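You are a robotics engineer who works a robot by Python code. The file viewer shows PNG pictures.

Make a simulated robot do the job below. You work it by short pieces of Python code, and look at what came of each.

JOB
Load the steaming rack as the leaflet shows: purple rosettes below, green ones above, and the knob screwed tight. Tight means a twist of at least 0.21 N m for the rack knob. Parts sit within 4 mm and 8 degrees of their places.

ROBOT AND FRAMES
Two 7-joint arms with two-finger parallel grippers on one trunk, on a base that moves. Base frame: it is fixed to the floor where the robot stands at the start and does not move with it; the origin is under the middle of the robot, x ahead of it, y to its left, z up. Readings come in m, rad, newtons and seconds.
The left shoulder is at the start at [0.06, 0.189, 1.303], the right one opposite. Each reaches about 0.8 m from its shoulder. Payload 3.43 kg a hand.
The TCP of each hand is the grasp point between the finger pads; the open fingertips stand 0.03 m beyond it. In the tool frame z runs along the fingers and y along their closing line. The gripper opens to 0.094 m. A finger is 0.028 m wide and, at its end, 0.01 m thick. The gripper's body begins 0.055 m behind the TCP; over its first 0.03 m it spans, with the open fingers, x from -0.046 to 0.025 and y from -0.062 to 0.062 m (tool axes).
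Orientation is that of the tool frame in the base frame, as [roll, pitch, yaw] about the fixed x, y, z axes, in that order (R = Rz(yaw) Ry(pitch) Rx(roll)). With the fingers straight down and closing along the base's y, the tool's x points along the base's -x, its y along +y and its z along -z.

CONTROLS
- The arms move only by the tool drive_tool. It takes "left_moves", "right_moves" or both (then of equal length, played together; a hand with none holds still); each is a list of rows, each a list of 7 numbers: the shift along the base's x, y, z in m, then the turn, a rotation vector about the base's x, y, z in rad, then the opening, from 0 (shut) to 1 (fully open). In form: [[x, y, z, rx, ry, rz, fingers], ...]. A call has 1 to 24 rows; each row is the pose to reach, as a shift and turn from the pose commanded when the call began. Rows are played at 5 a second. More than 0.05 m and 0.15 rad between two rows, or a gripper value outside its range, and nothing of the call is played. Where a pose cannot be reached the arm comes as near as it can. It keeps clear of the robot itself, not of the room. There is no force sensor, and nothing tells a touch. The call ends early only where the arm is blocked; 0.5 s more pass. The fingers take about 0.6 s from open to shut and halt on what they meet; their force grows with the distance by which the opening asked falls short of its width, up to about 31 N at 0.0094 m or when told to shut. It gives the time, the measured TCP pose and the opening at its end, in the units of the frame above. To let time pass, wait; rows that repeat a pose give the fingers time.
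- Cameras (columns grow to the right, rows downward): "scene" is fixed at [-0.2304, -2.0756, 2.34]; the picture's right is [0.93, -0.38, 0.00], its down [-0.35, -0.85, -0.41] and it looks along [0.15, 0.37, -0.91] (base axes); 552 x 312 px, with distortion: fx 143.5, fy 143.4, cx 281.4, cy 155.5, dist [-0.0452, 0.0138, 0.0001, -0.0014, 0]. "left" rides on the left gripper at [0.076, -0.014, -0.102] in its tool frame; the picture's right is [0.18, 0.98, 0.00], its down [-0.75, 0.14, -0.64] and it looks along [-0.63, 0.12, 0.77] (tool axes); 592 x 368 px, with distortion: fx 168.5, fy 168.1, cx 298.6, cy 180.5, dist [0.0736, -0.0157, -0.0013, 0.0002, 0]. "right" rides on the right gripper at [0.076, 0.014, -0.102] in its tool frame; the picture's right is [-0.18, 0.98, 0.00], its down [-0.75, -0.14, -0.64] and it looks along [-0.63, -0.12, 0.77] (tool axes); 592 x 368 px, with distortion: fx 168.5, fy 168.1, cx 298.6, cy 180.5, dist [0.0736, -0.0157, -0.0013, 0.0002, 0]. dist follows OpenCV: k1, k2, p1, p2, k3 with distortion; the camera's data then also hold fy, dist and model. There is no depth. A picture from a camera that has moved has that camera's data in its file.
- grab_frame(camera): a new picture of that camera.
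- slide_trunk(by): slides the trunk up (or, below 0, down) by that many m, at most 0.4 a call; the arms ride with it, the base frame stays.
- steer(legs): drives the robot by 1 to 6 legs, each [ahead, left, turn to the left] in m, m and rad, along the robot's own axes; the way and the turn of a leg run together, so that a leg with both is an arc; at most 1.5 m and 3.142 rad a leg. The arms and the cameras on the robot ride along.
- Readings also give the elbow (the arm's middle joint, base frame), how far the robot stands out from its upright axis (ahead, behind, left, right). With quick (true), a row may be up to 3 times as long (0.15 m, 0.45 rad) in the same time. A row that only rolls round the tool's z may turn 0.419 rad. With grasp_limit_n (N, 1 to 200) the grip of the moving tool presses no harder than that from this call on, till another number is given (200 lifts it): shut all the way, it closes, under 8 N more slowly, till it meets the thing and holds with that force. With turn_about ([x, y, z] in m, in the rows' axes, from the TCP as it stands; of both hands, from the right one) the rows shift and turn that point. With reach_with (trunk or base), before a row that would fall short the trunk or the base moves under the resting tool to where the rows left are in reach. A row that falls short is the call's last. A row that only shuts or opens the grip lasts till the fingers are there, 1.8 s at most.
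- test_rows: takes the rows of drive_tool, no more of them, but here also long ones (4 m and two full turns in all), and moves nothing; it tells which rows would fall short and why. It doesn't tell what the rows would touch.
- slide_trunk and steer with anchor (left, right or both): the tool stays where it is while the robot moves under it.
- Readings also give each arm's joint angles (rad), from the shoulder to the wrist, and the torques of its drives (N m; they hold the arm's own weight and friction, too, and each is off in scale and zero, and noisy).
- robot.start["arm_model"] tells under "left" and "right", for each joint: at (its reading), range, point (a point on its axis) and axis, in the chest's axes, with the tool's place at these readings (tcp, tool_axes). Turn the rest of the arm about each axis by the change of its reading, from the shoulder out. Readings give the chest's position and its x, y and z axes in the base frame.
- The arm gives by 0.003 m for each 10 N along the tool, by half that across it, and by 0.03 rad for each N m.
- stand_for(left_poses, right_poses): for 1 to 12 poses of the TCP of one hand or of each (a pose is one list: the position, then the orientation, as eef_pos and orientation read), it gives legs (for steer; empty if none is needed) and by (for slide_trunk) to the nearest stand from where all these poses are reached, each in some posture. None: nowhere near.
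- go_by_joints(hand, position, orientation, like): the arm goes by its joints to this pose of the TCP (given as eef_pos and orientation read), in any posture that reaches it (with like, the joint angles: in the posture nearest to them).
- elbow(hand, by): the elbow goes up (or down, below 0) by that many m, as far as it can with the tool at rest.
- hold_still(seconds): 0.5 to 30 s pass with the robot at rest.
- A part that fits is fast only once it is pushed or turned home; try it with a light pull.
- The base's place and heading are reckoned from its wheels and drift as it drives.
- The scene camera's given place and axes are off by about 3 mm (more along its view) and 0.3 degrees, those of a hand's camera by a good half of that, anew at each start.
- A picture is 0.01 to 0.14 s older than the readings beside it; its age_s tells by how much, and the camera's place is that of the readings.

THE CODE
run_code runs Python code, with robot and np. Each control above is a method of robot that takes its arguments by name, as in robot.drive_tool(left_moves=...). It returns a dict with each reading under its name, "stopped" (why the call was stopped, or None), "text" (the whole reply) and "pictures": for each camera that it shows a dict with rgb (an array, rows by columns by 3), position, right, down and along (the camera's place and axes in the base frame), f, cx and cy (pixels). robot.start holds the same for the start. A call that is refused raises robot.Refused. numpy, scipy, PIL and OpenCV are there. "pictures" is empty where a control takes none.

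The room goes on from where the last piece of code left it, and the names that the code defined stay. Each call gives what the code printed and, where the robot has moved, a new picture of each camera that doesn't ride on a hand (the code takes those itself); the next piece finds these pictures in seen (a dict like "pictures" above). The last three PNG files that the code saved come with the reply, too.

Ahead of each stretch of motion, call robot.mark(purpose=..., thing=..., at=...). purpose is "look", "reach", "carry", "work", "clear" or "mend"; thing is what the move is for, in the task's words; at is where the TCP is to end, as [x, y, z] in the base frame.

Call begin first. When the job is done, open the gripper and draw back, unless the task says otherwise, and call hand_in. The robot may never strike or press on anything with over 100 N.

Request:
begin()

```text
The code runs in /workdir/runs/start0.
time: 0.0
left_eef_pos: [0.3755, 0.2329, 1.1869]
left_orientation: [-3.141, -0.003, 3.141]
left_gripper_width: 0.0939
left_joint angles: [0.141, 0.276, 0.087, 2.155, 0.0, 0.623, -0.141]
left_joint torques: [-0.17, -8.94, -7.01, -4.05, 0.11, 0.04, 0.01]
left_elbow: [0.1923, 0.2075, 1.5905]
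right_eef_pos: [0.33, -0.1192, 1.156]
right_orientation: [3.141, -0.003, -3.141]
right_gripper_width: 0.0943
right_joint angles: [-0.251, 0.129, 0.335, 2.204, 0.0, 0.473, 0.251]
right_joint torques: [0.09, -6.14, -6.92, -2.11, 0.0, 0.02, 0.01]
right_elbow: [0.1798, -0.1568, 1.5862]
trunk travel left (down, up): [-0.875, 0.115]
robot x, y, heading: [-0.0015, -0.0004, -0.002]
stands out: [0.423, 0.23, 0.296, 0.268]
chest position: [0.0017, 0.0002, 1.3028]
chest axes: [[1.0, 0.0, -0.0011], [0.0, 1.0, -0.0003], [0.0011, 0.0003, 1.0]]
at 0 s; pictures: scene
```

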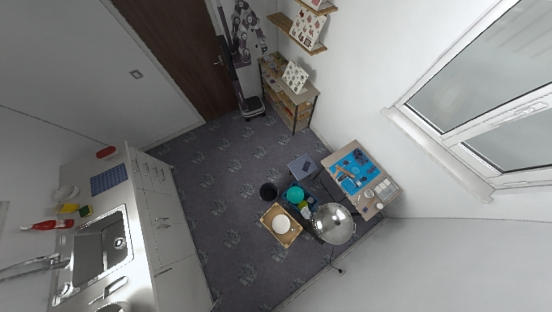

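```python
from PIL import Image
import cv2, json
def save(img,name,s=1,crop=None):
    a=img
    if crop: a=a[crop[1]:crop[3],crop[0]:crop[2]]
    im=Image.fromarray(a)
    if s!=1: im=im.resize((int(im.width*s),int(im.height*s)),Image.BICUBIC)
    im.save(name)
P={}
for c in ['scene','left','right']:
    r=robot.grab_frame(camera=c)
    P[c]=r['pictures'][c]
    print(c,{k:v for k,v in P[c].items() if k!='rgb'})
    save(P[c]['rgb'],c+'.png',3 if c=='scene' else 2.5)
print(robot.start.keys())
print(robot.start['arm_model'])
```

```text
scene {'position': array([-0.2304, -2.0756,  2.34  ]), 'right': array([ 0.9251, -0.3798,  0.    ]), 'down': array([-0.3472, -0.8457, -0.4052]), 'along': array([ 0.1539,  0.3748, -0.9142]), 'f': 143.5, 'cx': 281.4, 'cy': 155.5, 'fy': 143.4, 'dist': array([-0.0452,  0.0138,  0.0001, -0.0014,  0.    ]), 'model': 'radial', 'age_s': 0.12}
left {'position': array([0.3   , 0.2184, 1.2877]), 'right': array([-1.823e-01,  9.832e-01,  1.000e-04]), 'down': array([0.7546, 0.1399, 0.6411]), 'along': array([ 0.6303,  0.117 , -0.7674]), 'f': 168.5, 'cx': 298.6, 'cy': 180.5, 'fy': 168.1, 'dist': array([ 0.0736, -0.0157, -0.0013,  0.0002,  0.    ]), 'model': 'radial', 'age_s': 0.113}
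right {'position': array([ 0.2532, -0.1057,  1.2596]), 'right': array([1.841e-01, 9.829e-01, 3.000e-04]), 'down': array([ 0.7543, -0.1414,  0.6411]), 'along': array([ 0.6301, -0.1177, -0.7675]), 'f': 168.5, 'cx': 298.6, 'cy': 180.5, 'fy': 168.1, 'dist': array([ 0.0736, -0.0157, -0.0013,  0.0002,  0.    ]), 'model': 'radial', 'age_s': 0.102}
dict_keys(['stopped', 'text', 'time', 'left_eef_pos', 'left_orientation', 'left_gripper_width', 'left_joint angles', 'left_joint torques', 'left_elbow', 'right_eef_pos', 'right_orientation', 'right_gripper_width', 'right_joint angles', 'right_joint torques', 'right_elbow', 'trunk travel left (down, up)', 'robot x, y, heading', 'stands out', 'chest position', 'chest axes', 'pictures', 'arm_model'])
{'left': {'at': [0.14155, 0.27506, 0.08796, 2.15496, 0.0, 0.62361, -0.14172], 'range': [[-2.25147, 2.25147], [-0.31416, 2.70526], [-0.45379, 1.65806], [0.03491, 2.56563], [-2.86234, 2.86234], [-2.00713, 0.95993], [-3.00197, 3.00197]], 'point': [[0.0587, 0.1885, -0.0995], [0.0585, 0.1884, 0.0005], [0.1011, 0.1945, 0.1534], [0.1888, 0.207, 0.2896], [0.2668, 0.2181, 0.2396], [0.3733, 0.2333, 0.0905], [0.3734, 0.2333, 0.0205]], 'axis': [[-0.0011, -0.0003, 1.0], [-0.1412, 0.99, 0.0002], [-0.1412, 0.99, 0.0002], [-0.1412, 0.99, 0.0002], [-0.579, -0.0827, 0.8111], [-0.1412, 0.99, 0.0001], [-0.0011, -0.0003, 1.0]], 'slides': [False, False, False, False, False, False, False], 'tcp': [0.3735, 0.2333, -0.1145], 'tool_axes': [[-1.0, 0.0001, -0.0011], [0.0001, 1.0, 0.0003], [0.0011, 0.0003, -1.0]]}, 'right': {'at': [-0.25133, 0.1295, 0.33458, 2.20522, 0.0, 0.47246, 0.25133], 'range': [[-2.25147, 2.25147], [-0.31416, 2.70526], [-0.45379, 1.65806], [0.03491, 2.56563], [-2.86234, 2.86234], [-2.00713, 0.95993], [-3.00197, 3.00197]], 'point': [[0.0587, -0.1892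, -0.0996], [0.0585, -0.1892, 0.0004], [0.0782, -0.1842, 0.1579], [0.1769, -0.1588, 0.2844], [0.2451, -0.1414, 0.2232], [0.3263, -0.1205, 0.0596], [0.3264, -0.1205, -0.0104]], 'axis': [[0.0011, 0.0003, -1.0], [-0.2487, 0.9686, 0.0], [-0.2487, 0.9686, 0.0], [-0.2487, 0.9686, 0.0], [0.4418, 0.1135, -0.8899], [-0.2487, 0.9686, 0.0], [0.0011, 0.0003, -1.0]], 'slides': [False, False, False, False, False, False, False], 'tcp': [0.3265, -0.1204, -0.1454], 'tool_axes': [[-1.0, 0.0, -0.0011], [0.0, 1.0, 0.0003], [0.0011, 0.0003, -1.0]]}}
at 0 s; pictures: scene.png, left.png, right.png
```

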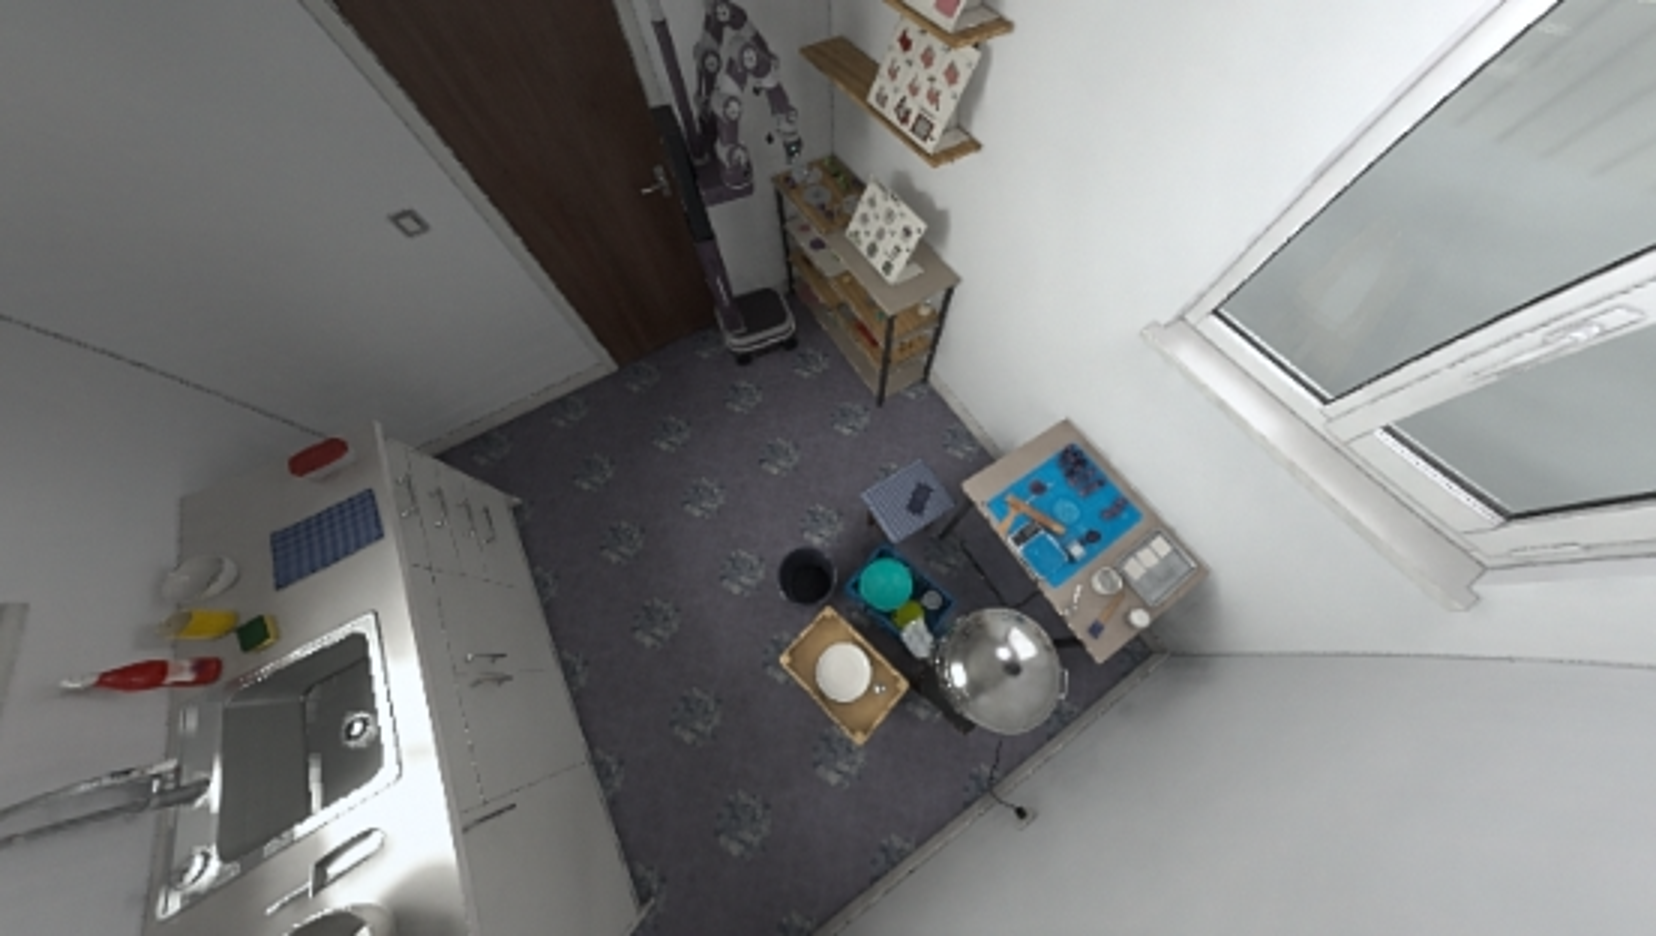

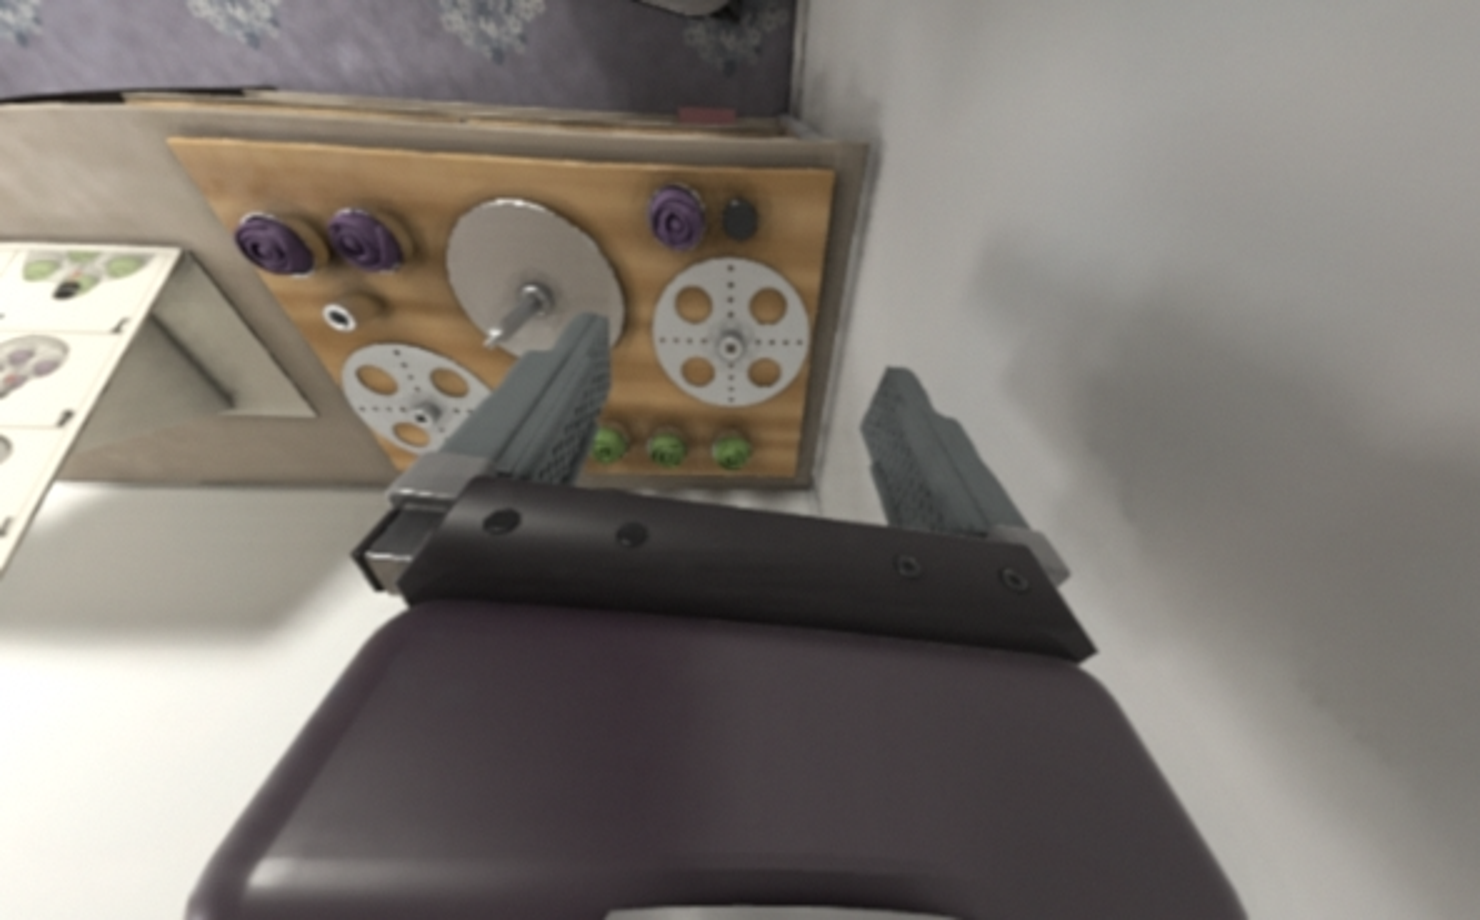

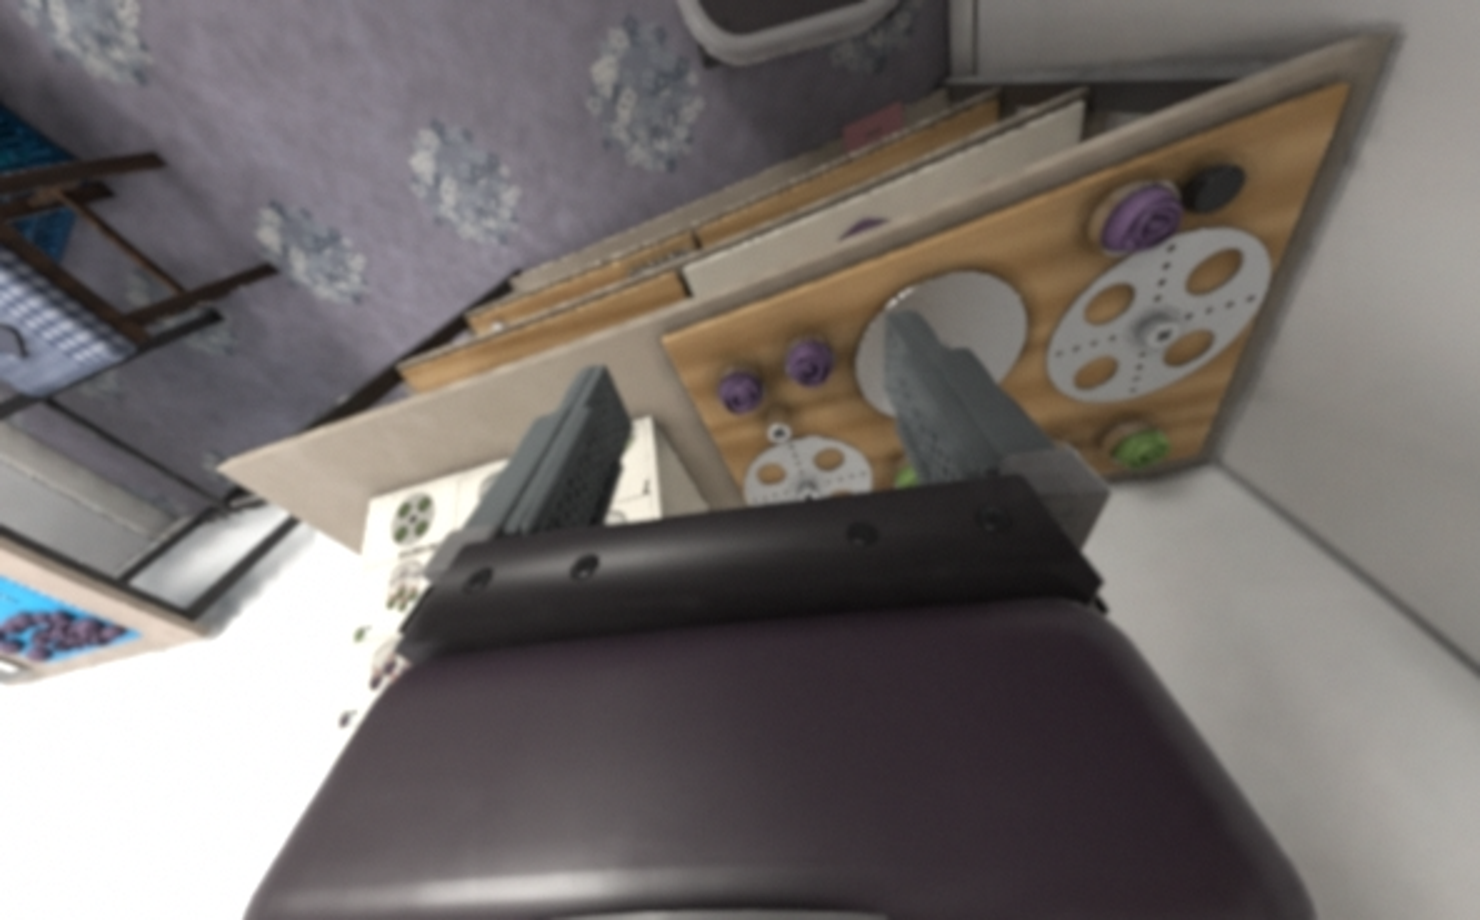

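```python
from scipy.spatial.transform import Rotation as Rot
def K_of(p): return np.array([[p['f'],0,p['cx']],[0,p['fy'],p['cy']],[0,0,1.]])
def Rc(p): 
    M=np.stack([p['right'],p['down'],p['along']],1); u,s,vt=np.linalg.svd(M); return u@vt
def ray(p,uv):
    uv=np.array(uv,float).reshape(-1,1,2)
    n=cv2.undistortPointsIter(uv,K_of(p),np.array(p['dist']),None,None,(3,100,1e-9)).reshape(-1,2)
    d=np.c_[n,np.ones(len(n))]@Rc(p).T
    return (d/np.linalg.norm(d,axis=1)[:,None]).squeeze()
def proj(p,X):
    X=np.array(X,float).reshape(-1,3)
    c=(X-p['position'])@Rc(p)
    uv,_=cv2.projectPoints(c,np.zeros(3),np.zeros(3),K_of(p),np.array(p['dist']))
    return uv.reshape(-1,2).squeeze()
def onz(p,uv,z):
    d=np.atleast_2d(ray(p,uv)); t=(z-p['position'][2])/d[:,2]
    return (p['position']+d*t[:,None]).squeeze()
def tri(obs):
    A=np.zeros((3,3));b=np.zeros(3)
    for p,uv in obs:
        d=ray(p,uv);M=np.eye(3)-np.outer(d,d);A+=M;b+=M@p['position']
    X=np.linalg.solve(A,b)
    return X,[np.round(proj(p,X)-uv,1) for p,uv in obs]
def zoom(p,name,crop,s,grid=10):
    a=p['rgb'][crop[1]:crop[3],crop[0]:crop[2]]
    im=cv2.resize(a,None,fx=s,fy=s,interpolation=cv2.INTER_CUBIC)
    im=np.ascontiguousarray(im)
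    if grid:
        for u in range((crop[0]//grid+1)*grid,crop[2],grid):
            x=int((u-crop[0]+.5)*s);cv2.line(im,(x,0),(x,8),(255,255,0),1);cv2.putText(im,str(u),(x-12,20),0,.38,(255,255,0),1)
        for v in range((crop[1]//grid+1)*grid,crop[3],grid):
            y=int((v-crop[1]+.5)*s);cv2.line(im,(0,y),(8,y),(255,255,0),1);cv2.putText(im,str(v),(10,y+4),0,.38,(255,255,0),1)
    Image.fromarray(im).save(name)
zoom(P['left'],'a.png',(80,50,340,200),6)
zoom(P['right'],'b.png',(260,30,540,210),6)
zoom(P['scene'],'c.png',(240,0,350,110),10)
```

```text
at 0 s; pictures: a.png, b.png, c.png
```

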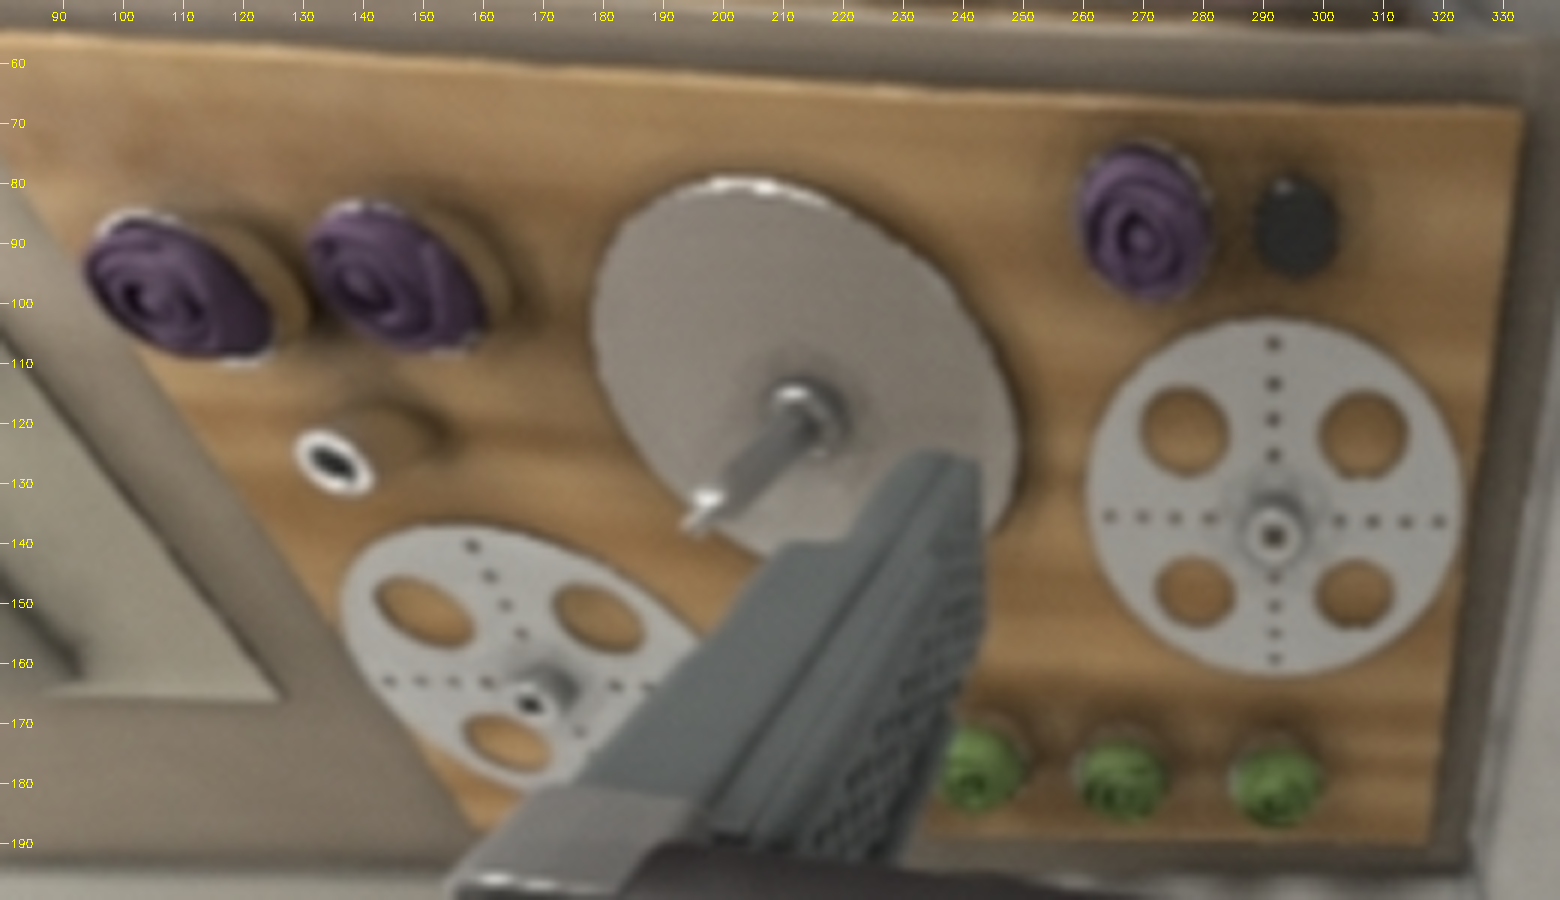

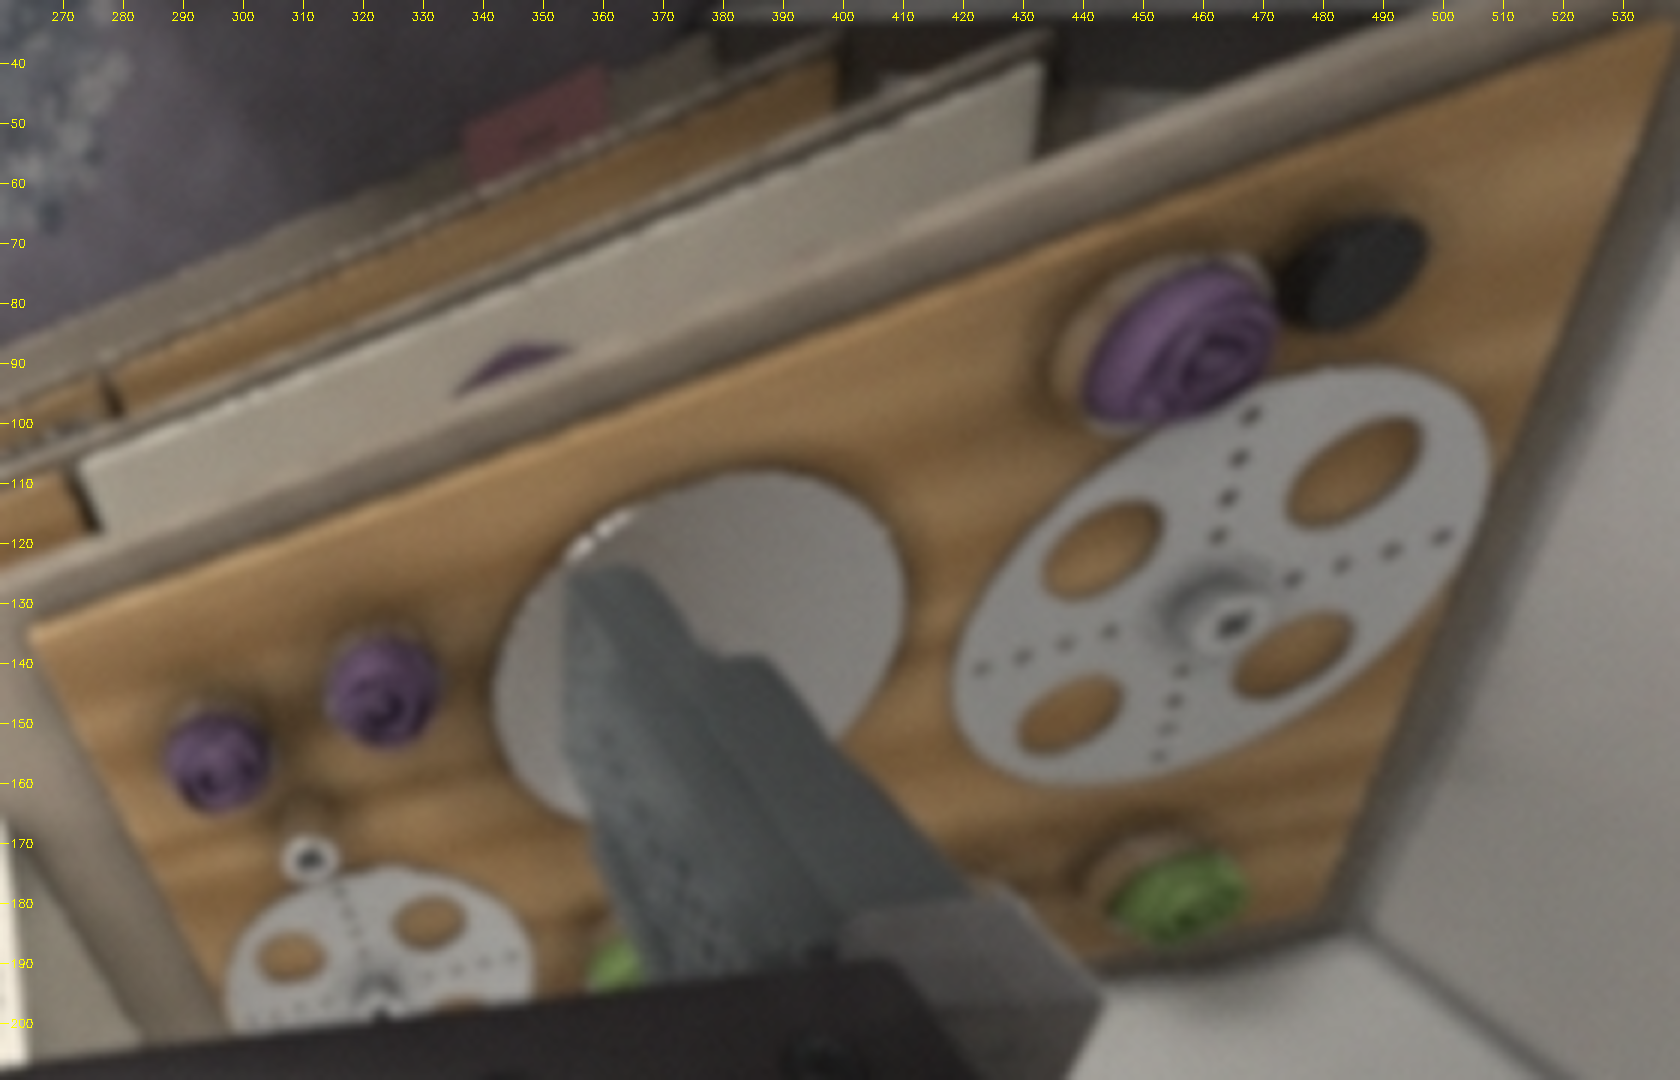

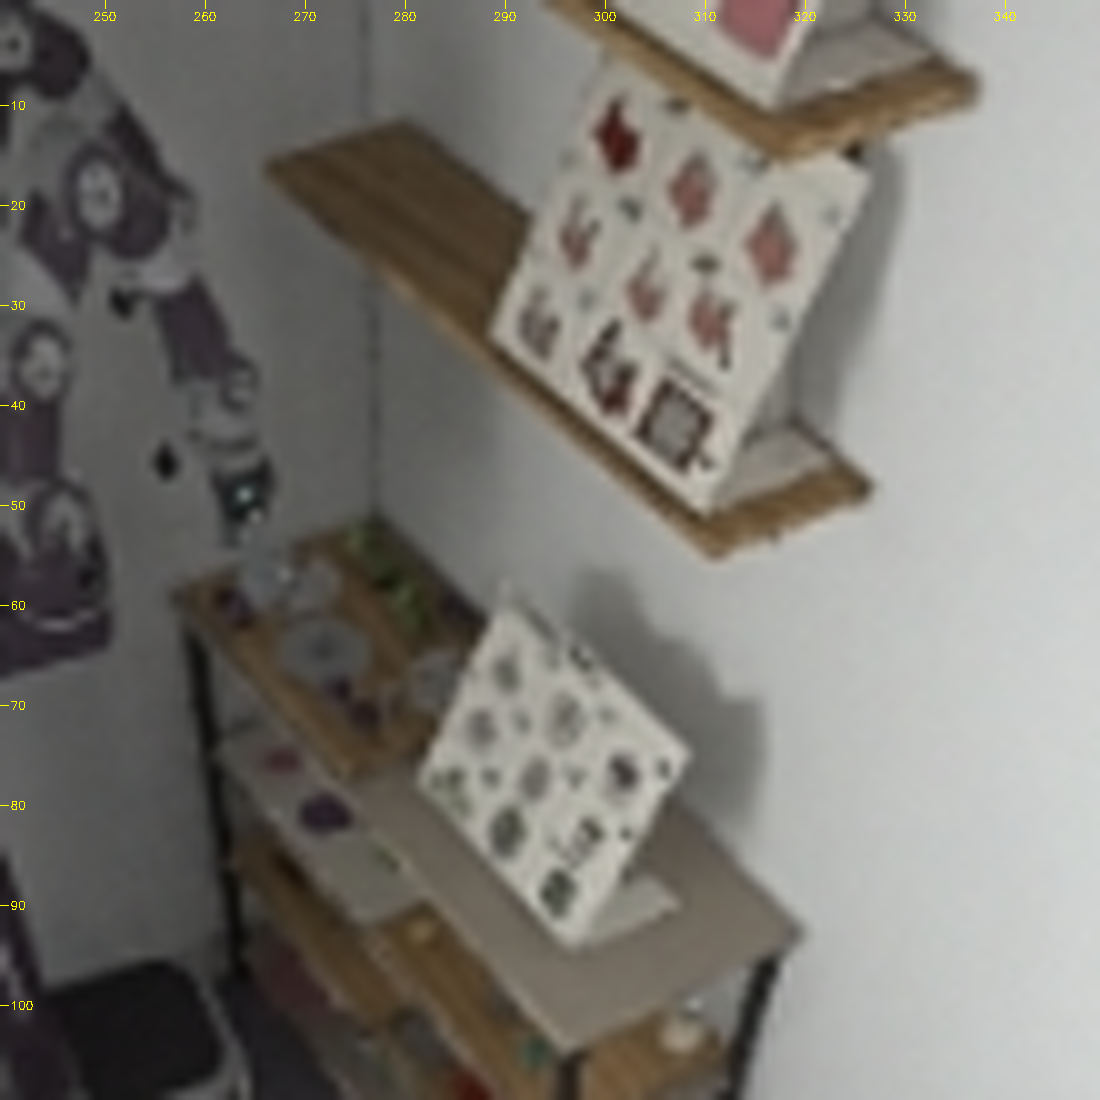

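```python
L0,R0,S0=P['left'],P['right'],P['scene']
pts={'trayA hub':((291.8,138.7),(465,133.5)),
'trayA hole near':((291.7,106.6),(468.2,98.3)),
'trayA hole far':((291.9,159),(452.5,155.3)),
'trayA hole l':((319.3,136.5),(499.5,119)),
'trayA hole r':((264.6,135.5),(422.8,141)),
'purple1':((269.5,89),(461,89.5)),
'purple2':((140,97.5),(323,147)),
'purple3':((104,99),(295.5,158)),
'spacer':((135,126.3),(311.2,172.7)),
'trayB hub':((167.8,166.8),(322.5,199)),
'knob':((295.7,88),(486,75)),
'green1':((292,181),(457,180)),
'board near-right':((67,55.5),(265,135)),
'board near-left':((333.3,67.5),(539,33)),
'board far-left':((318,190),(480,181)),
}
for k,(a,b) in pts.items():
    X,e=tri([(L0,a),(R0,b)]);print(k,np.round(X,4),e)
save(L0['rgb'],'a.png',8,(0,80,130,240))
save(R0['rgb'],'b.png',8,(120,150,290,310))
```

```text
trayA hub [0.5003 0.2375 0.8763] [array([ 0., -0.]), array([-0.,  0.])]
trayA hole near [0.4269 0.2253 0.8591] [array([ 0.1, -0.3]), array([-0.1,  0.3])]
trayA hole far [0.573  0.2488 0.8585] [array([ 0. , -0.1]), array([-0. ,  0.2])]
trayA hole l [0.4888 0.3105 0.859 ] [array([ 0. , -0.1]), array([-0. ,  0.1])]
trayA hole r [0.5141 0.1648 0.8571] [array([ 0. , -0.1]), array([-0. ,  0.1])]
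purple1 [0.3911 0.1749 0.8968] [array([ 0.1, -0.3]), array([-0.1,  0.3])]
purple2 [ 0.4618 -0.0846  0.8941] [array([ 0.1, -0.6]), array([-0. ,  0.5])]
purple3 [ 0.4804 -0.1562  0.8933] [array([ 0.1, -0.6]), array([-0. ,  0.5])]
spacer [ 0.534  -0.1231  0.8918] [array([-0. ,  0.1]), array([ 0. , -0.1])]
trayB hub [ 0.6609 -0.1022  0.8732] [array([-0.2,  0.5]), array([ 0. , -0.4])]
knob [0.3838 0.2279 0.8721] [array([ 0.2, -0.5]), array([-0.3,  0.7])]
green1 [0.6319 0.2591 0.8918] [array([-0.1,  0.3]), array([ 0. , -0.3])]
board near-right [ 0.425  -0.2256  0.8497] [array([ 0. , -0.5]), array([0. , 0.4])]
board near-left [0.3374 0.2996 0.8547] [array([ 0.1, -0.2]), array([-0.1,  0.2])]
board far-left [0.6858 0.359  0.8557] [array([-0. ,  0.1]), array([ 0. , -0.2])]
at 0 s; pictures: a.png, b.png
```

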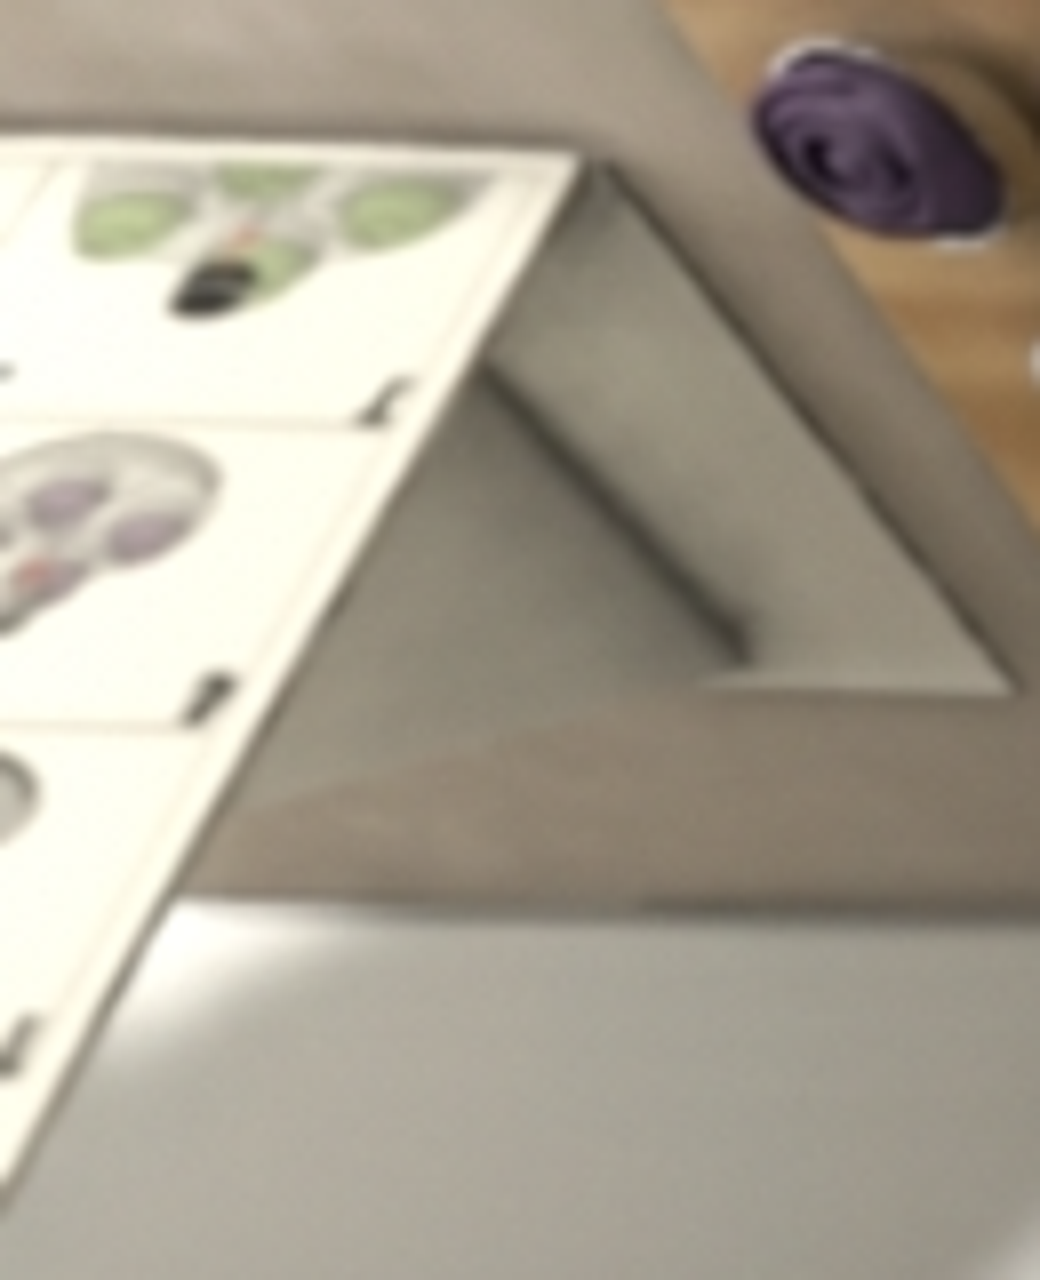

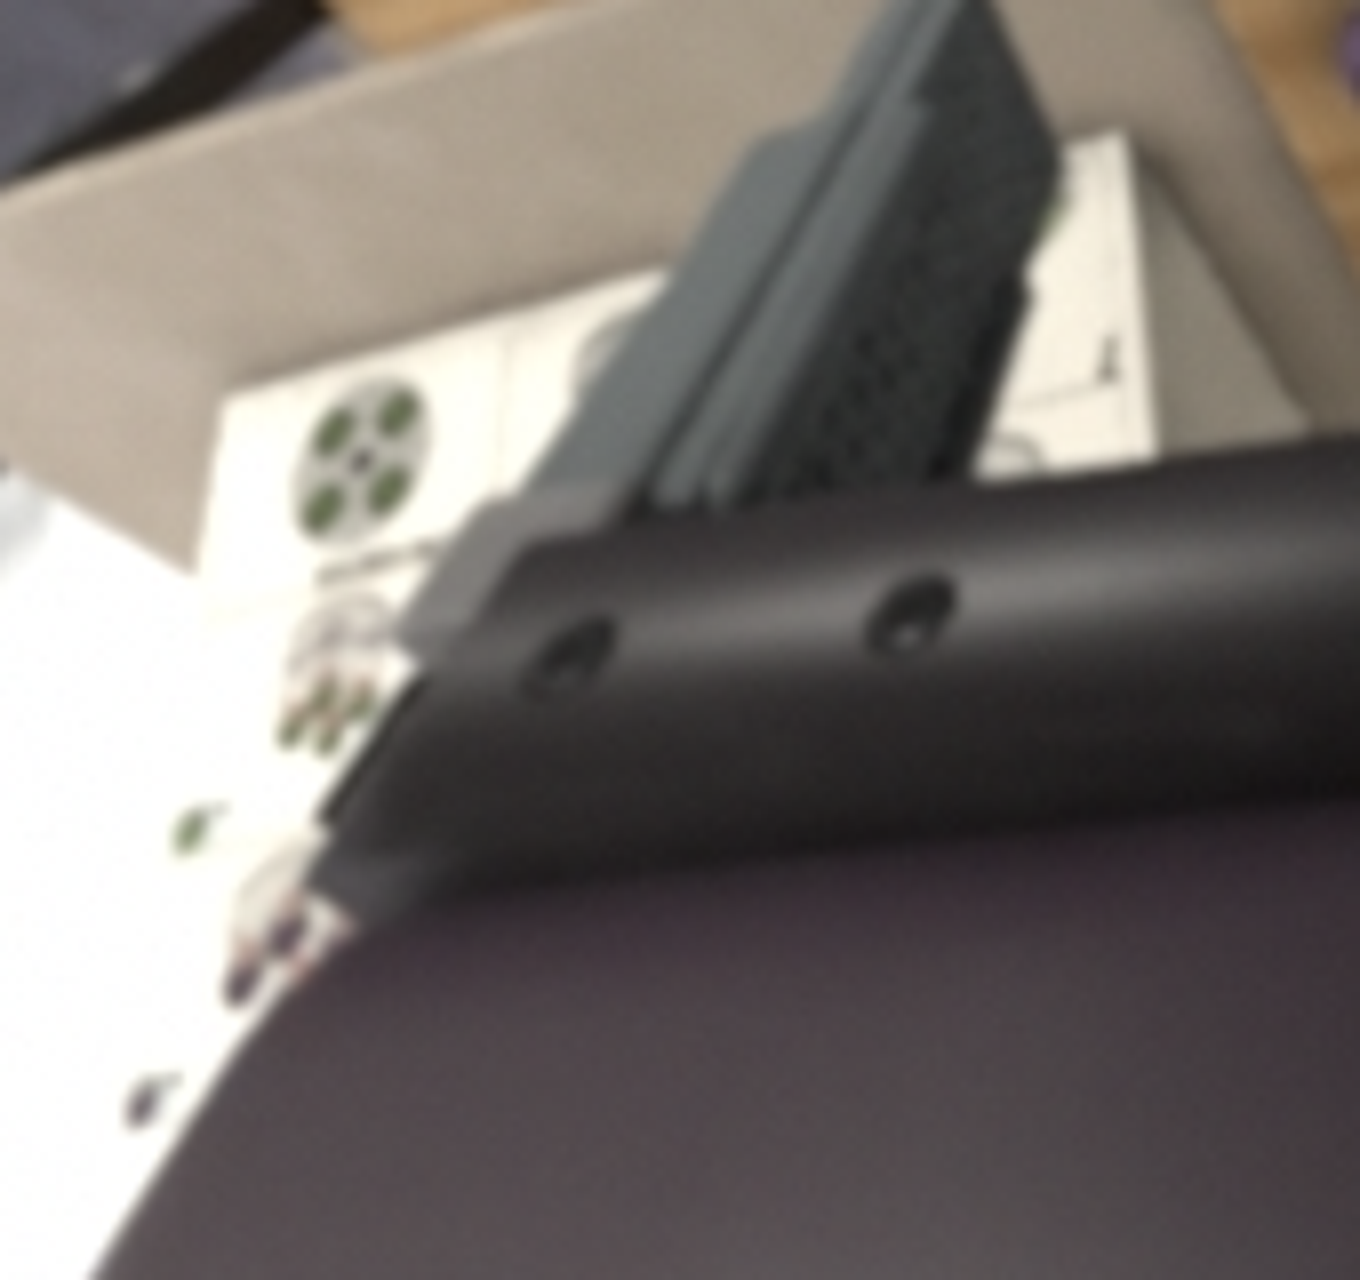

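```python
BL,e=tri([(L0,(73,98.9)),(R0,(260.1,165.8))]);print('BL',BL,e, proj(S0,BL))
BR=onz(R0,(147.6,199.5),BL[2]);print('BR',BR,proj(S0,BR))
u=np.array([0.986,0.165,0]);v=np.array([-0.165,0.986,0])
def onplane(p,uv,n,X0):
    d=ray(p,uv);return p['position']+d*((X0-p['position'])@n)/(d@n)
# top left corner: on plane v=const through BL
TL=onplane(L0,(0,228),v,BL);print('edge pt',TL)
for t in [1,1.1,1.2,1.3,1.4]: print(t,BL+t*(TL-BL),proj(S0,BL+t*(TL-BL)))
# wall
w=onz(L0,(100,194),0.845);print('table back edge',w,w@u)
w=onz(L0,(324,194),0.845);print('table back-left',w,w@u,w@v)
w=onz(L0,(346,57),0.845);print('table front-left',w,w@u,w@v)
w=onz(R0,(88,186),0.845);print('table front-right',w,w@u,w@v)
for uv in [(327,48),(280,11.5),(337,8)]:
    print(uv,onplane(S0,uv,u,u*0.765))
```

```text
BL [ 0.51862042 -0.27261507  0.84247993] [array([ 0.1, -0.2]), array([0. , 0.2])] [281.87301962  78.26189379]
BR [ 0.58471383 -0.68892378  0.84247993] [297.42217874  95.57688905]
edge pt [ 0.66187939 -0.24864172  1.09589891]
1 [ 0.66187939 -0.24864172  1.09589891] [290.75539766  58.51419562]
1.1 [ 0.67620528 -0.24624438  1.12124081] [291.73637953  56.33529874]
1.2 [ 0.69053118 -0.24384705  1.14658271] [292.73610631  54.11487184]
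1.3 [ 0.70485707 -0.24144971  1.17192461] [293.75512007  51.8516142 ]
1.4 [ 0.71918297 -0.23905238  1.1972665 ] [294.79399051  49.54414766]
table back edge [ 0.84848126 -0.37296555  0.845     ] 0.7750632084133162
table back-left [0.71017334 0.38911264 0.845     ] 0.7644345005859505 0.2664864645978
table front-left [0.31738024 0.32153079 0.845     ] 0.36598949374532586 0.2646616213688267
table front-right [ 0.49710129 -0.8103949   0.845     ] 0.35642670927979364 -0.8810710832640474
(327, 48) [ 0.88937869 -0.68103226  1.40819034]
(280, 11.5) [0.72588043 0.29599372 1.40847234]
(337, 8) [ 0.8884348  -0.67539179  1.74056167]
at 0 s; pictures: none, as the robot has not moved
```

```python
from scipy.spatial.transform import Slerp
def RE(e): return Rot.from_euler('xyz',e)
last=robot.start
CMD={h:[np.array(last[h+'_eef_pos']),RE(last[h+'_orientation']),1.0] for h in ['left','right']}
def meas(h,r=None):
    r=r or last
    return np.array(r[h+'_eef_pos']),RE(r[h+'_orientation'])
CAMT={}
for h,p in [('left',L0),('right',R0)]:
    x,R=meas(h); CAMT[h]=(R.inv().apply(p['position']-x),R.inv().as_matrix()@Rc(p))
    print(h,CAMT[h])
def fakecam(h,x,R):
    t,M=CAMT[h];M=R.as_matrix()@M
    d=dict(L0);d.update(position=x+R.apply(t),right=M[:,0],down=M[:,1],along=M[:,2]);return d
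DOWN=RE([np.pi,0,np.pi])
def ori(yaw=0,pitch=0,roll=0):
    # yaw about z (deg); pitch>0 points the fingers ahead; roll>0 points the fingers to the left
    return Rot.from_euler('z',yaw,degrees=True)*Rot.from_euler('y',-pitch,degrees=True)*Rot.from_euler('x',roll,degrees=True)*DOWN
up=(TL-BL)/np.linalg.norm(TL-BL); rt=(BR-BL)/np.linalg.norm(BR-BL)
def lf(a,b): return BL+rt*a*0.42+up*b*0.297
def preview(h,x,R,name):
    c=fakecam(h,np.array(x),R); im=np.ascontiguousarray(P[h]['rgb'].copy())
    for a in np.linspace(0,1,4):
        for pts in ([lf(a,b) for b in np.linspace(0,1,10)],[lf(b,a) for b in np.linspace(0,1,10)]):
            cv2.polylines(im,[proj(c,pts).astype(np.int32)],False,(255,0,0),1)
    save(im,name,2)
    n=np.cross(rt,up);print('dist tcp',(np.array(x)-BL)@n,'cam',c['position'])
preview('right',[0.48,-0.47,1.11],ori(18,45),'a.png')
preview('right',[0.47,-0.42,1.08],ori(10,52),'b.png')
preview('right',[0.50,-0.46,1.10],ori(18,42),'c.png')
```

```text
left (array([ 0.07579345, -0.01460435, -0.10056443]), array([[ 1.82925832e-01, -7.52589994e-01, -6.32571293e-01],
       [ 9.83126706e-01,  1.39940290e-01,  1.17807446e-01],
       [-1.38494911e-04, -6.43447757e-01,  7.65490016e-01]]))
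right (array([ 0.07710244,  0.01360677, -0.10336111]), array([[-1.84626676e-01, -7.52329947e-01, -6.32386465e-01],
       [ 9.82808686e-01, -1.41512435e-01, -1.18580429e-01],
       [-2.78941080e-04, -6.43408021e-01,  7.65523377e-01]]))
dist tcp 0.19297005204489115 cam [ 0.35443381 -0.49649192  1.12856769]
dist tcp 0.17981916427176023 cam [ 0.3406771  -0.42898644  1.0828779 ]
dist tcp 0.1694998840486403 cam [ 0.37552432 -0.48613759  1.12522067]
at 0 s; pictures: a.png, b.png, c.png
```

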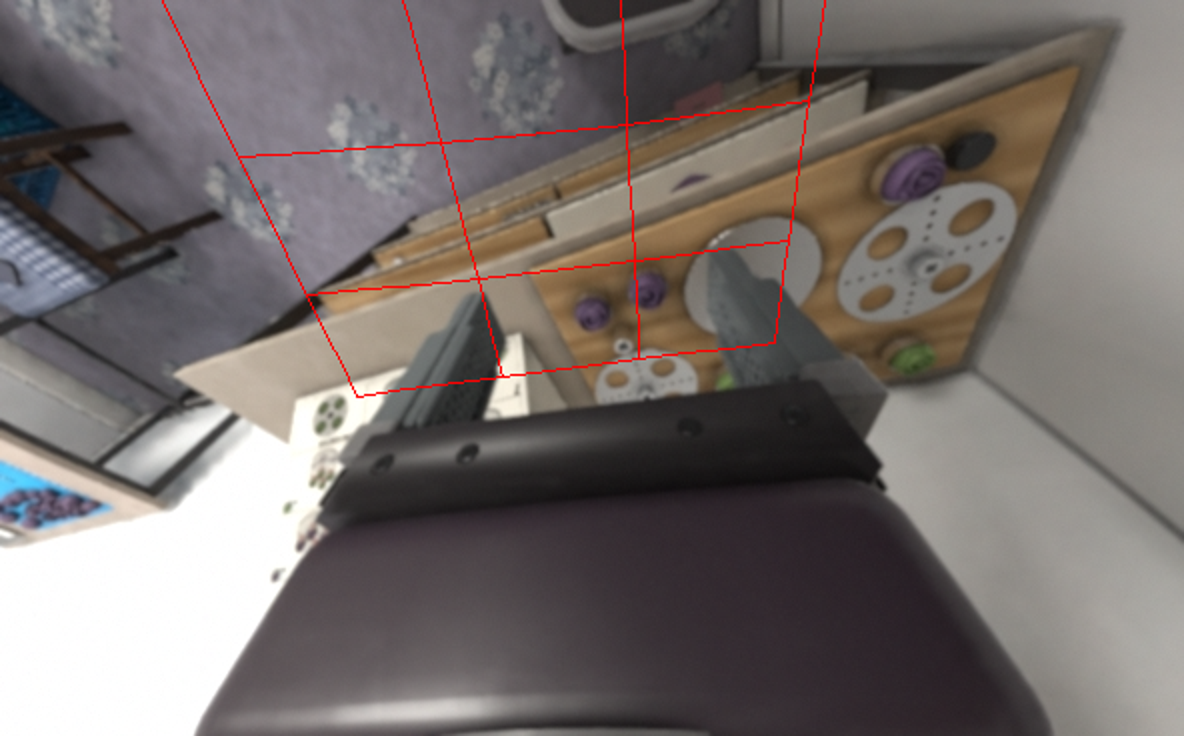

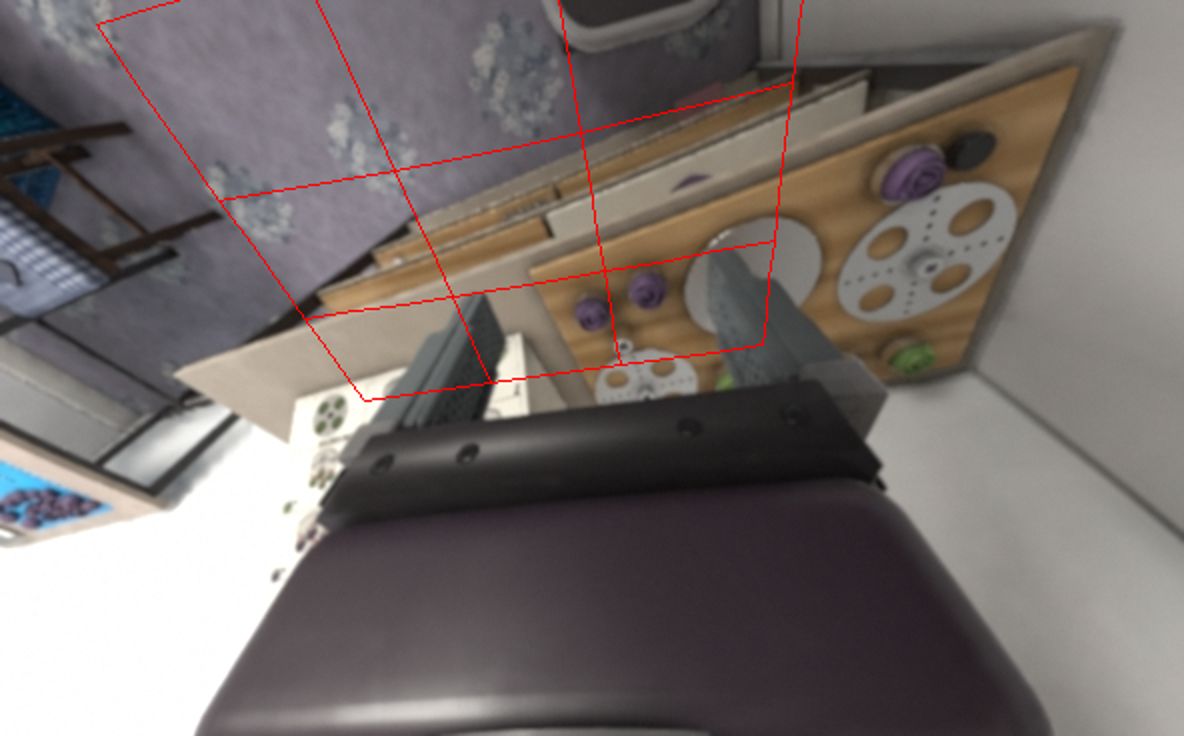

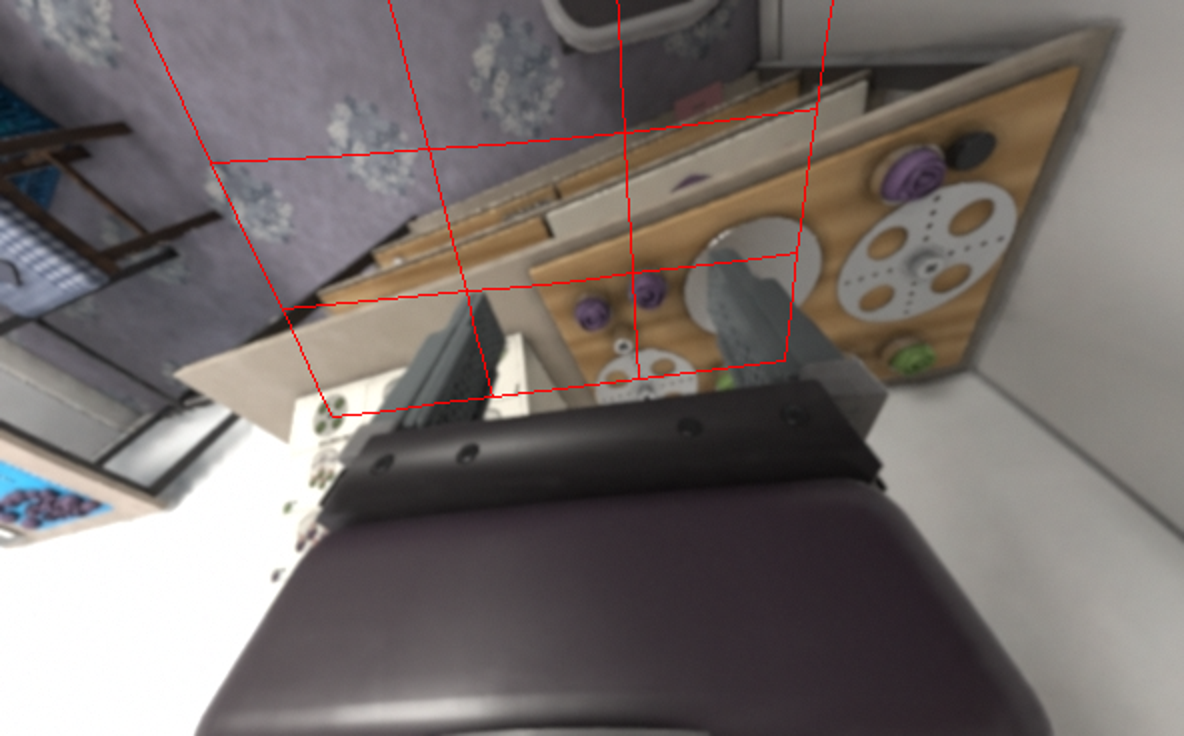

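```python
def seg(p0,R0_,g0,p1,R1,g1,step=0.04,astep=0.13,n=None,ease=True):
    p1=np.array(p1,float)
    d=np.linalg.norm(p1-p0); rv=(R1*R0_.inv()).as_rotvec(); a=np.linalg.norm(rv)
    if n is None: n=max(1,int(np.ceil(max(d/step,a/astep))))
    return [(p0+(p1-p0)*i/n,Rot.from_rotvec(rv*i/n)*R0_,g0+(g1-g0)*i/n) for i in range(1,n+1)]
def path(h,wps):
    # wps: list of dict(p,R,g,step,n)
    p,R,g=CMD[h]; out=[]
    for w in wps:
        p1=np.array(w.get('p',p),float);R1=w.get('R',R);g1=w.get('g',g)
        out+=seg(p,R,g,p1,R1,g1,w.get('step',0.04),w.get('astep',0.13),w.get('n'))
        p,R,g=p1,R1,g1
    return out
def rows_of(h,poses):
    p,R,g=CMD[h]
    return [[*(q-p).tolist(),*(Q*R.inv()).as_rotvec().tolist(),float(np.clip(gg,0,1))] for q,Q,gg in poses]
def report(h,r):
    x,R=meas(h,r); p,Q,g=CMD[h]
    print(h,'t',r['time'],'at',np.round(x,4),'err mm',np.round((x-p)*1000,1),'rot err deg',np.round(np.degrees((R*Q.inv()).as_rotvec()),2),'w',r[h+'_gripper_width'],'stopped',r['stopped'])
def play(poses,**kw):
    # poses: {hand: [...]}
    global last
    n=max(len(v) for v in poses.values())
    poses={h:v+[v[-1]]*(n-len(v)) for h,v in poses.items()}
    for i in range(0,n,24):
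        args={h+'_moves':rows_of(h,v[i:i+24]) for h,v in poses.items()}
        r=robot.drive_tool(**args,**kw); last=r
        for h,v in poses.items():
            CMD[h]=list(v[i:i+24][-1])
        if r['stopped']:
            print(r['text']); break
    for h in poses: report(h,r)
    return r
def go(h,wps,**kw): return play({h:path(h,wps)},**kw)
def test(h,wps):
    ps=path(h,wps)
    if len(ps)>24: ps=[ps[int(round(i))] for i in np.linspace(0,len(ps)-1,24)]
    r=robot.test_rows(**{h+'_moves':rows_of(h,ps)}); print(len(ps),r['text'])
def grab(c): return robot.grab_frame(camera=c)['pictures'][c]
preview('right',[0.45,-0.40,1.075],ori(5,33),'a.png')
preview('right',[0.51,-0.47,1.11],ori(18,58),'b.png')
test('right',[dict(p=[0.45,-0.40,1.075],R=ori(5,33)),dict(p=[0.51,-0.47,1.11],R=ori(18,58))])
```

```text
dist tcp 0.19174939944005912 cam [ 0.32831633 -0.39698719  1.11969292]
dist tcp 0.16726419471783535 cam [ 0.3835719  -0.49677197  1.09938647]
12 every row is in reach
at 0 s; pictures: scene, a.png, b.png
```

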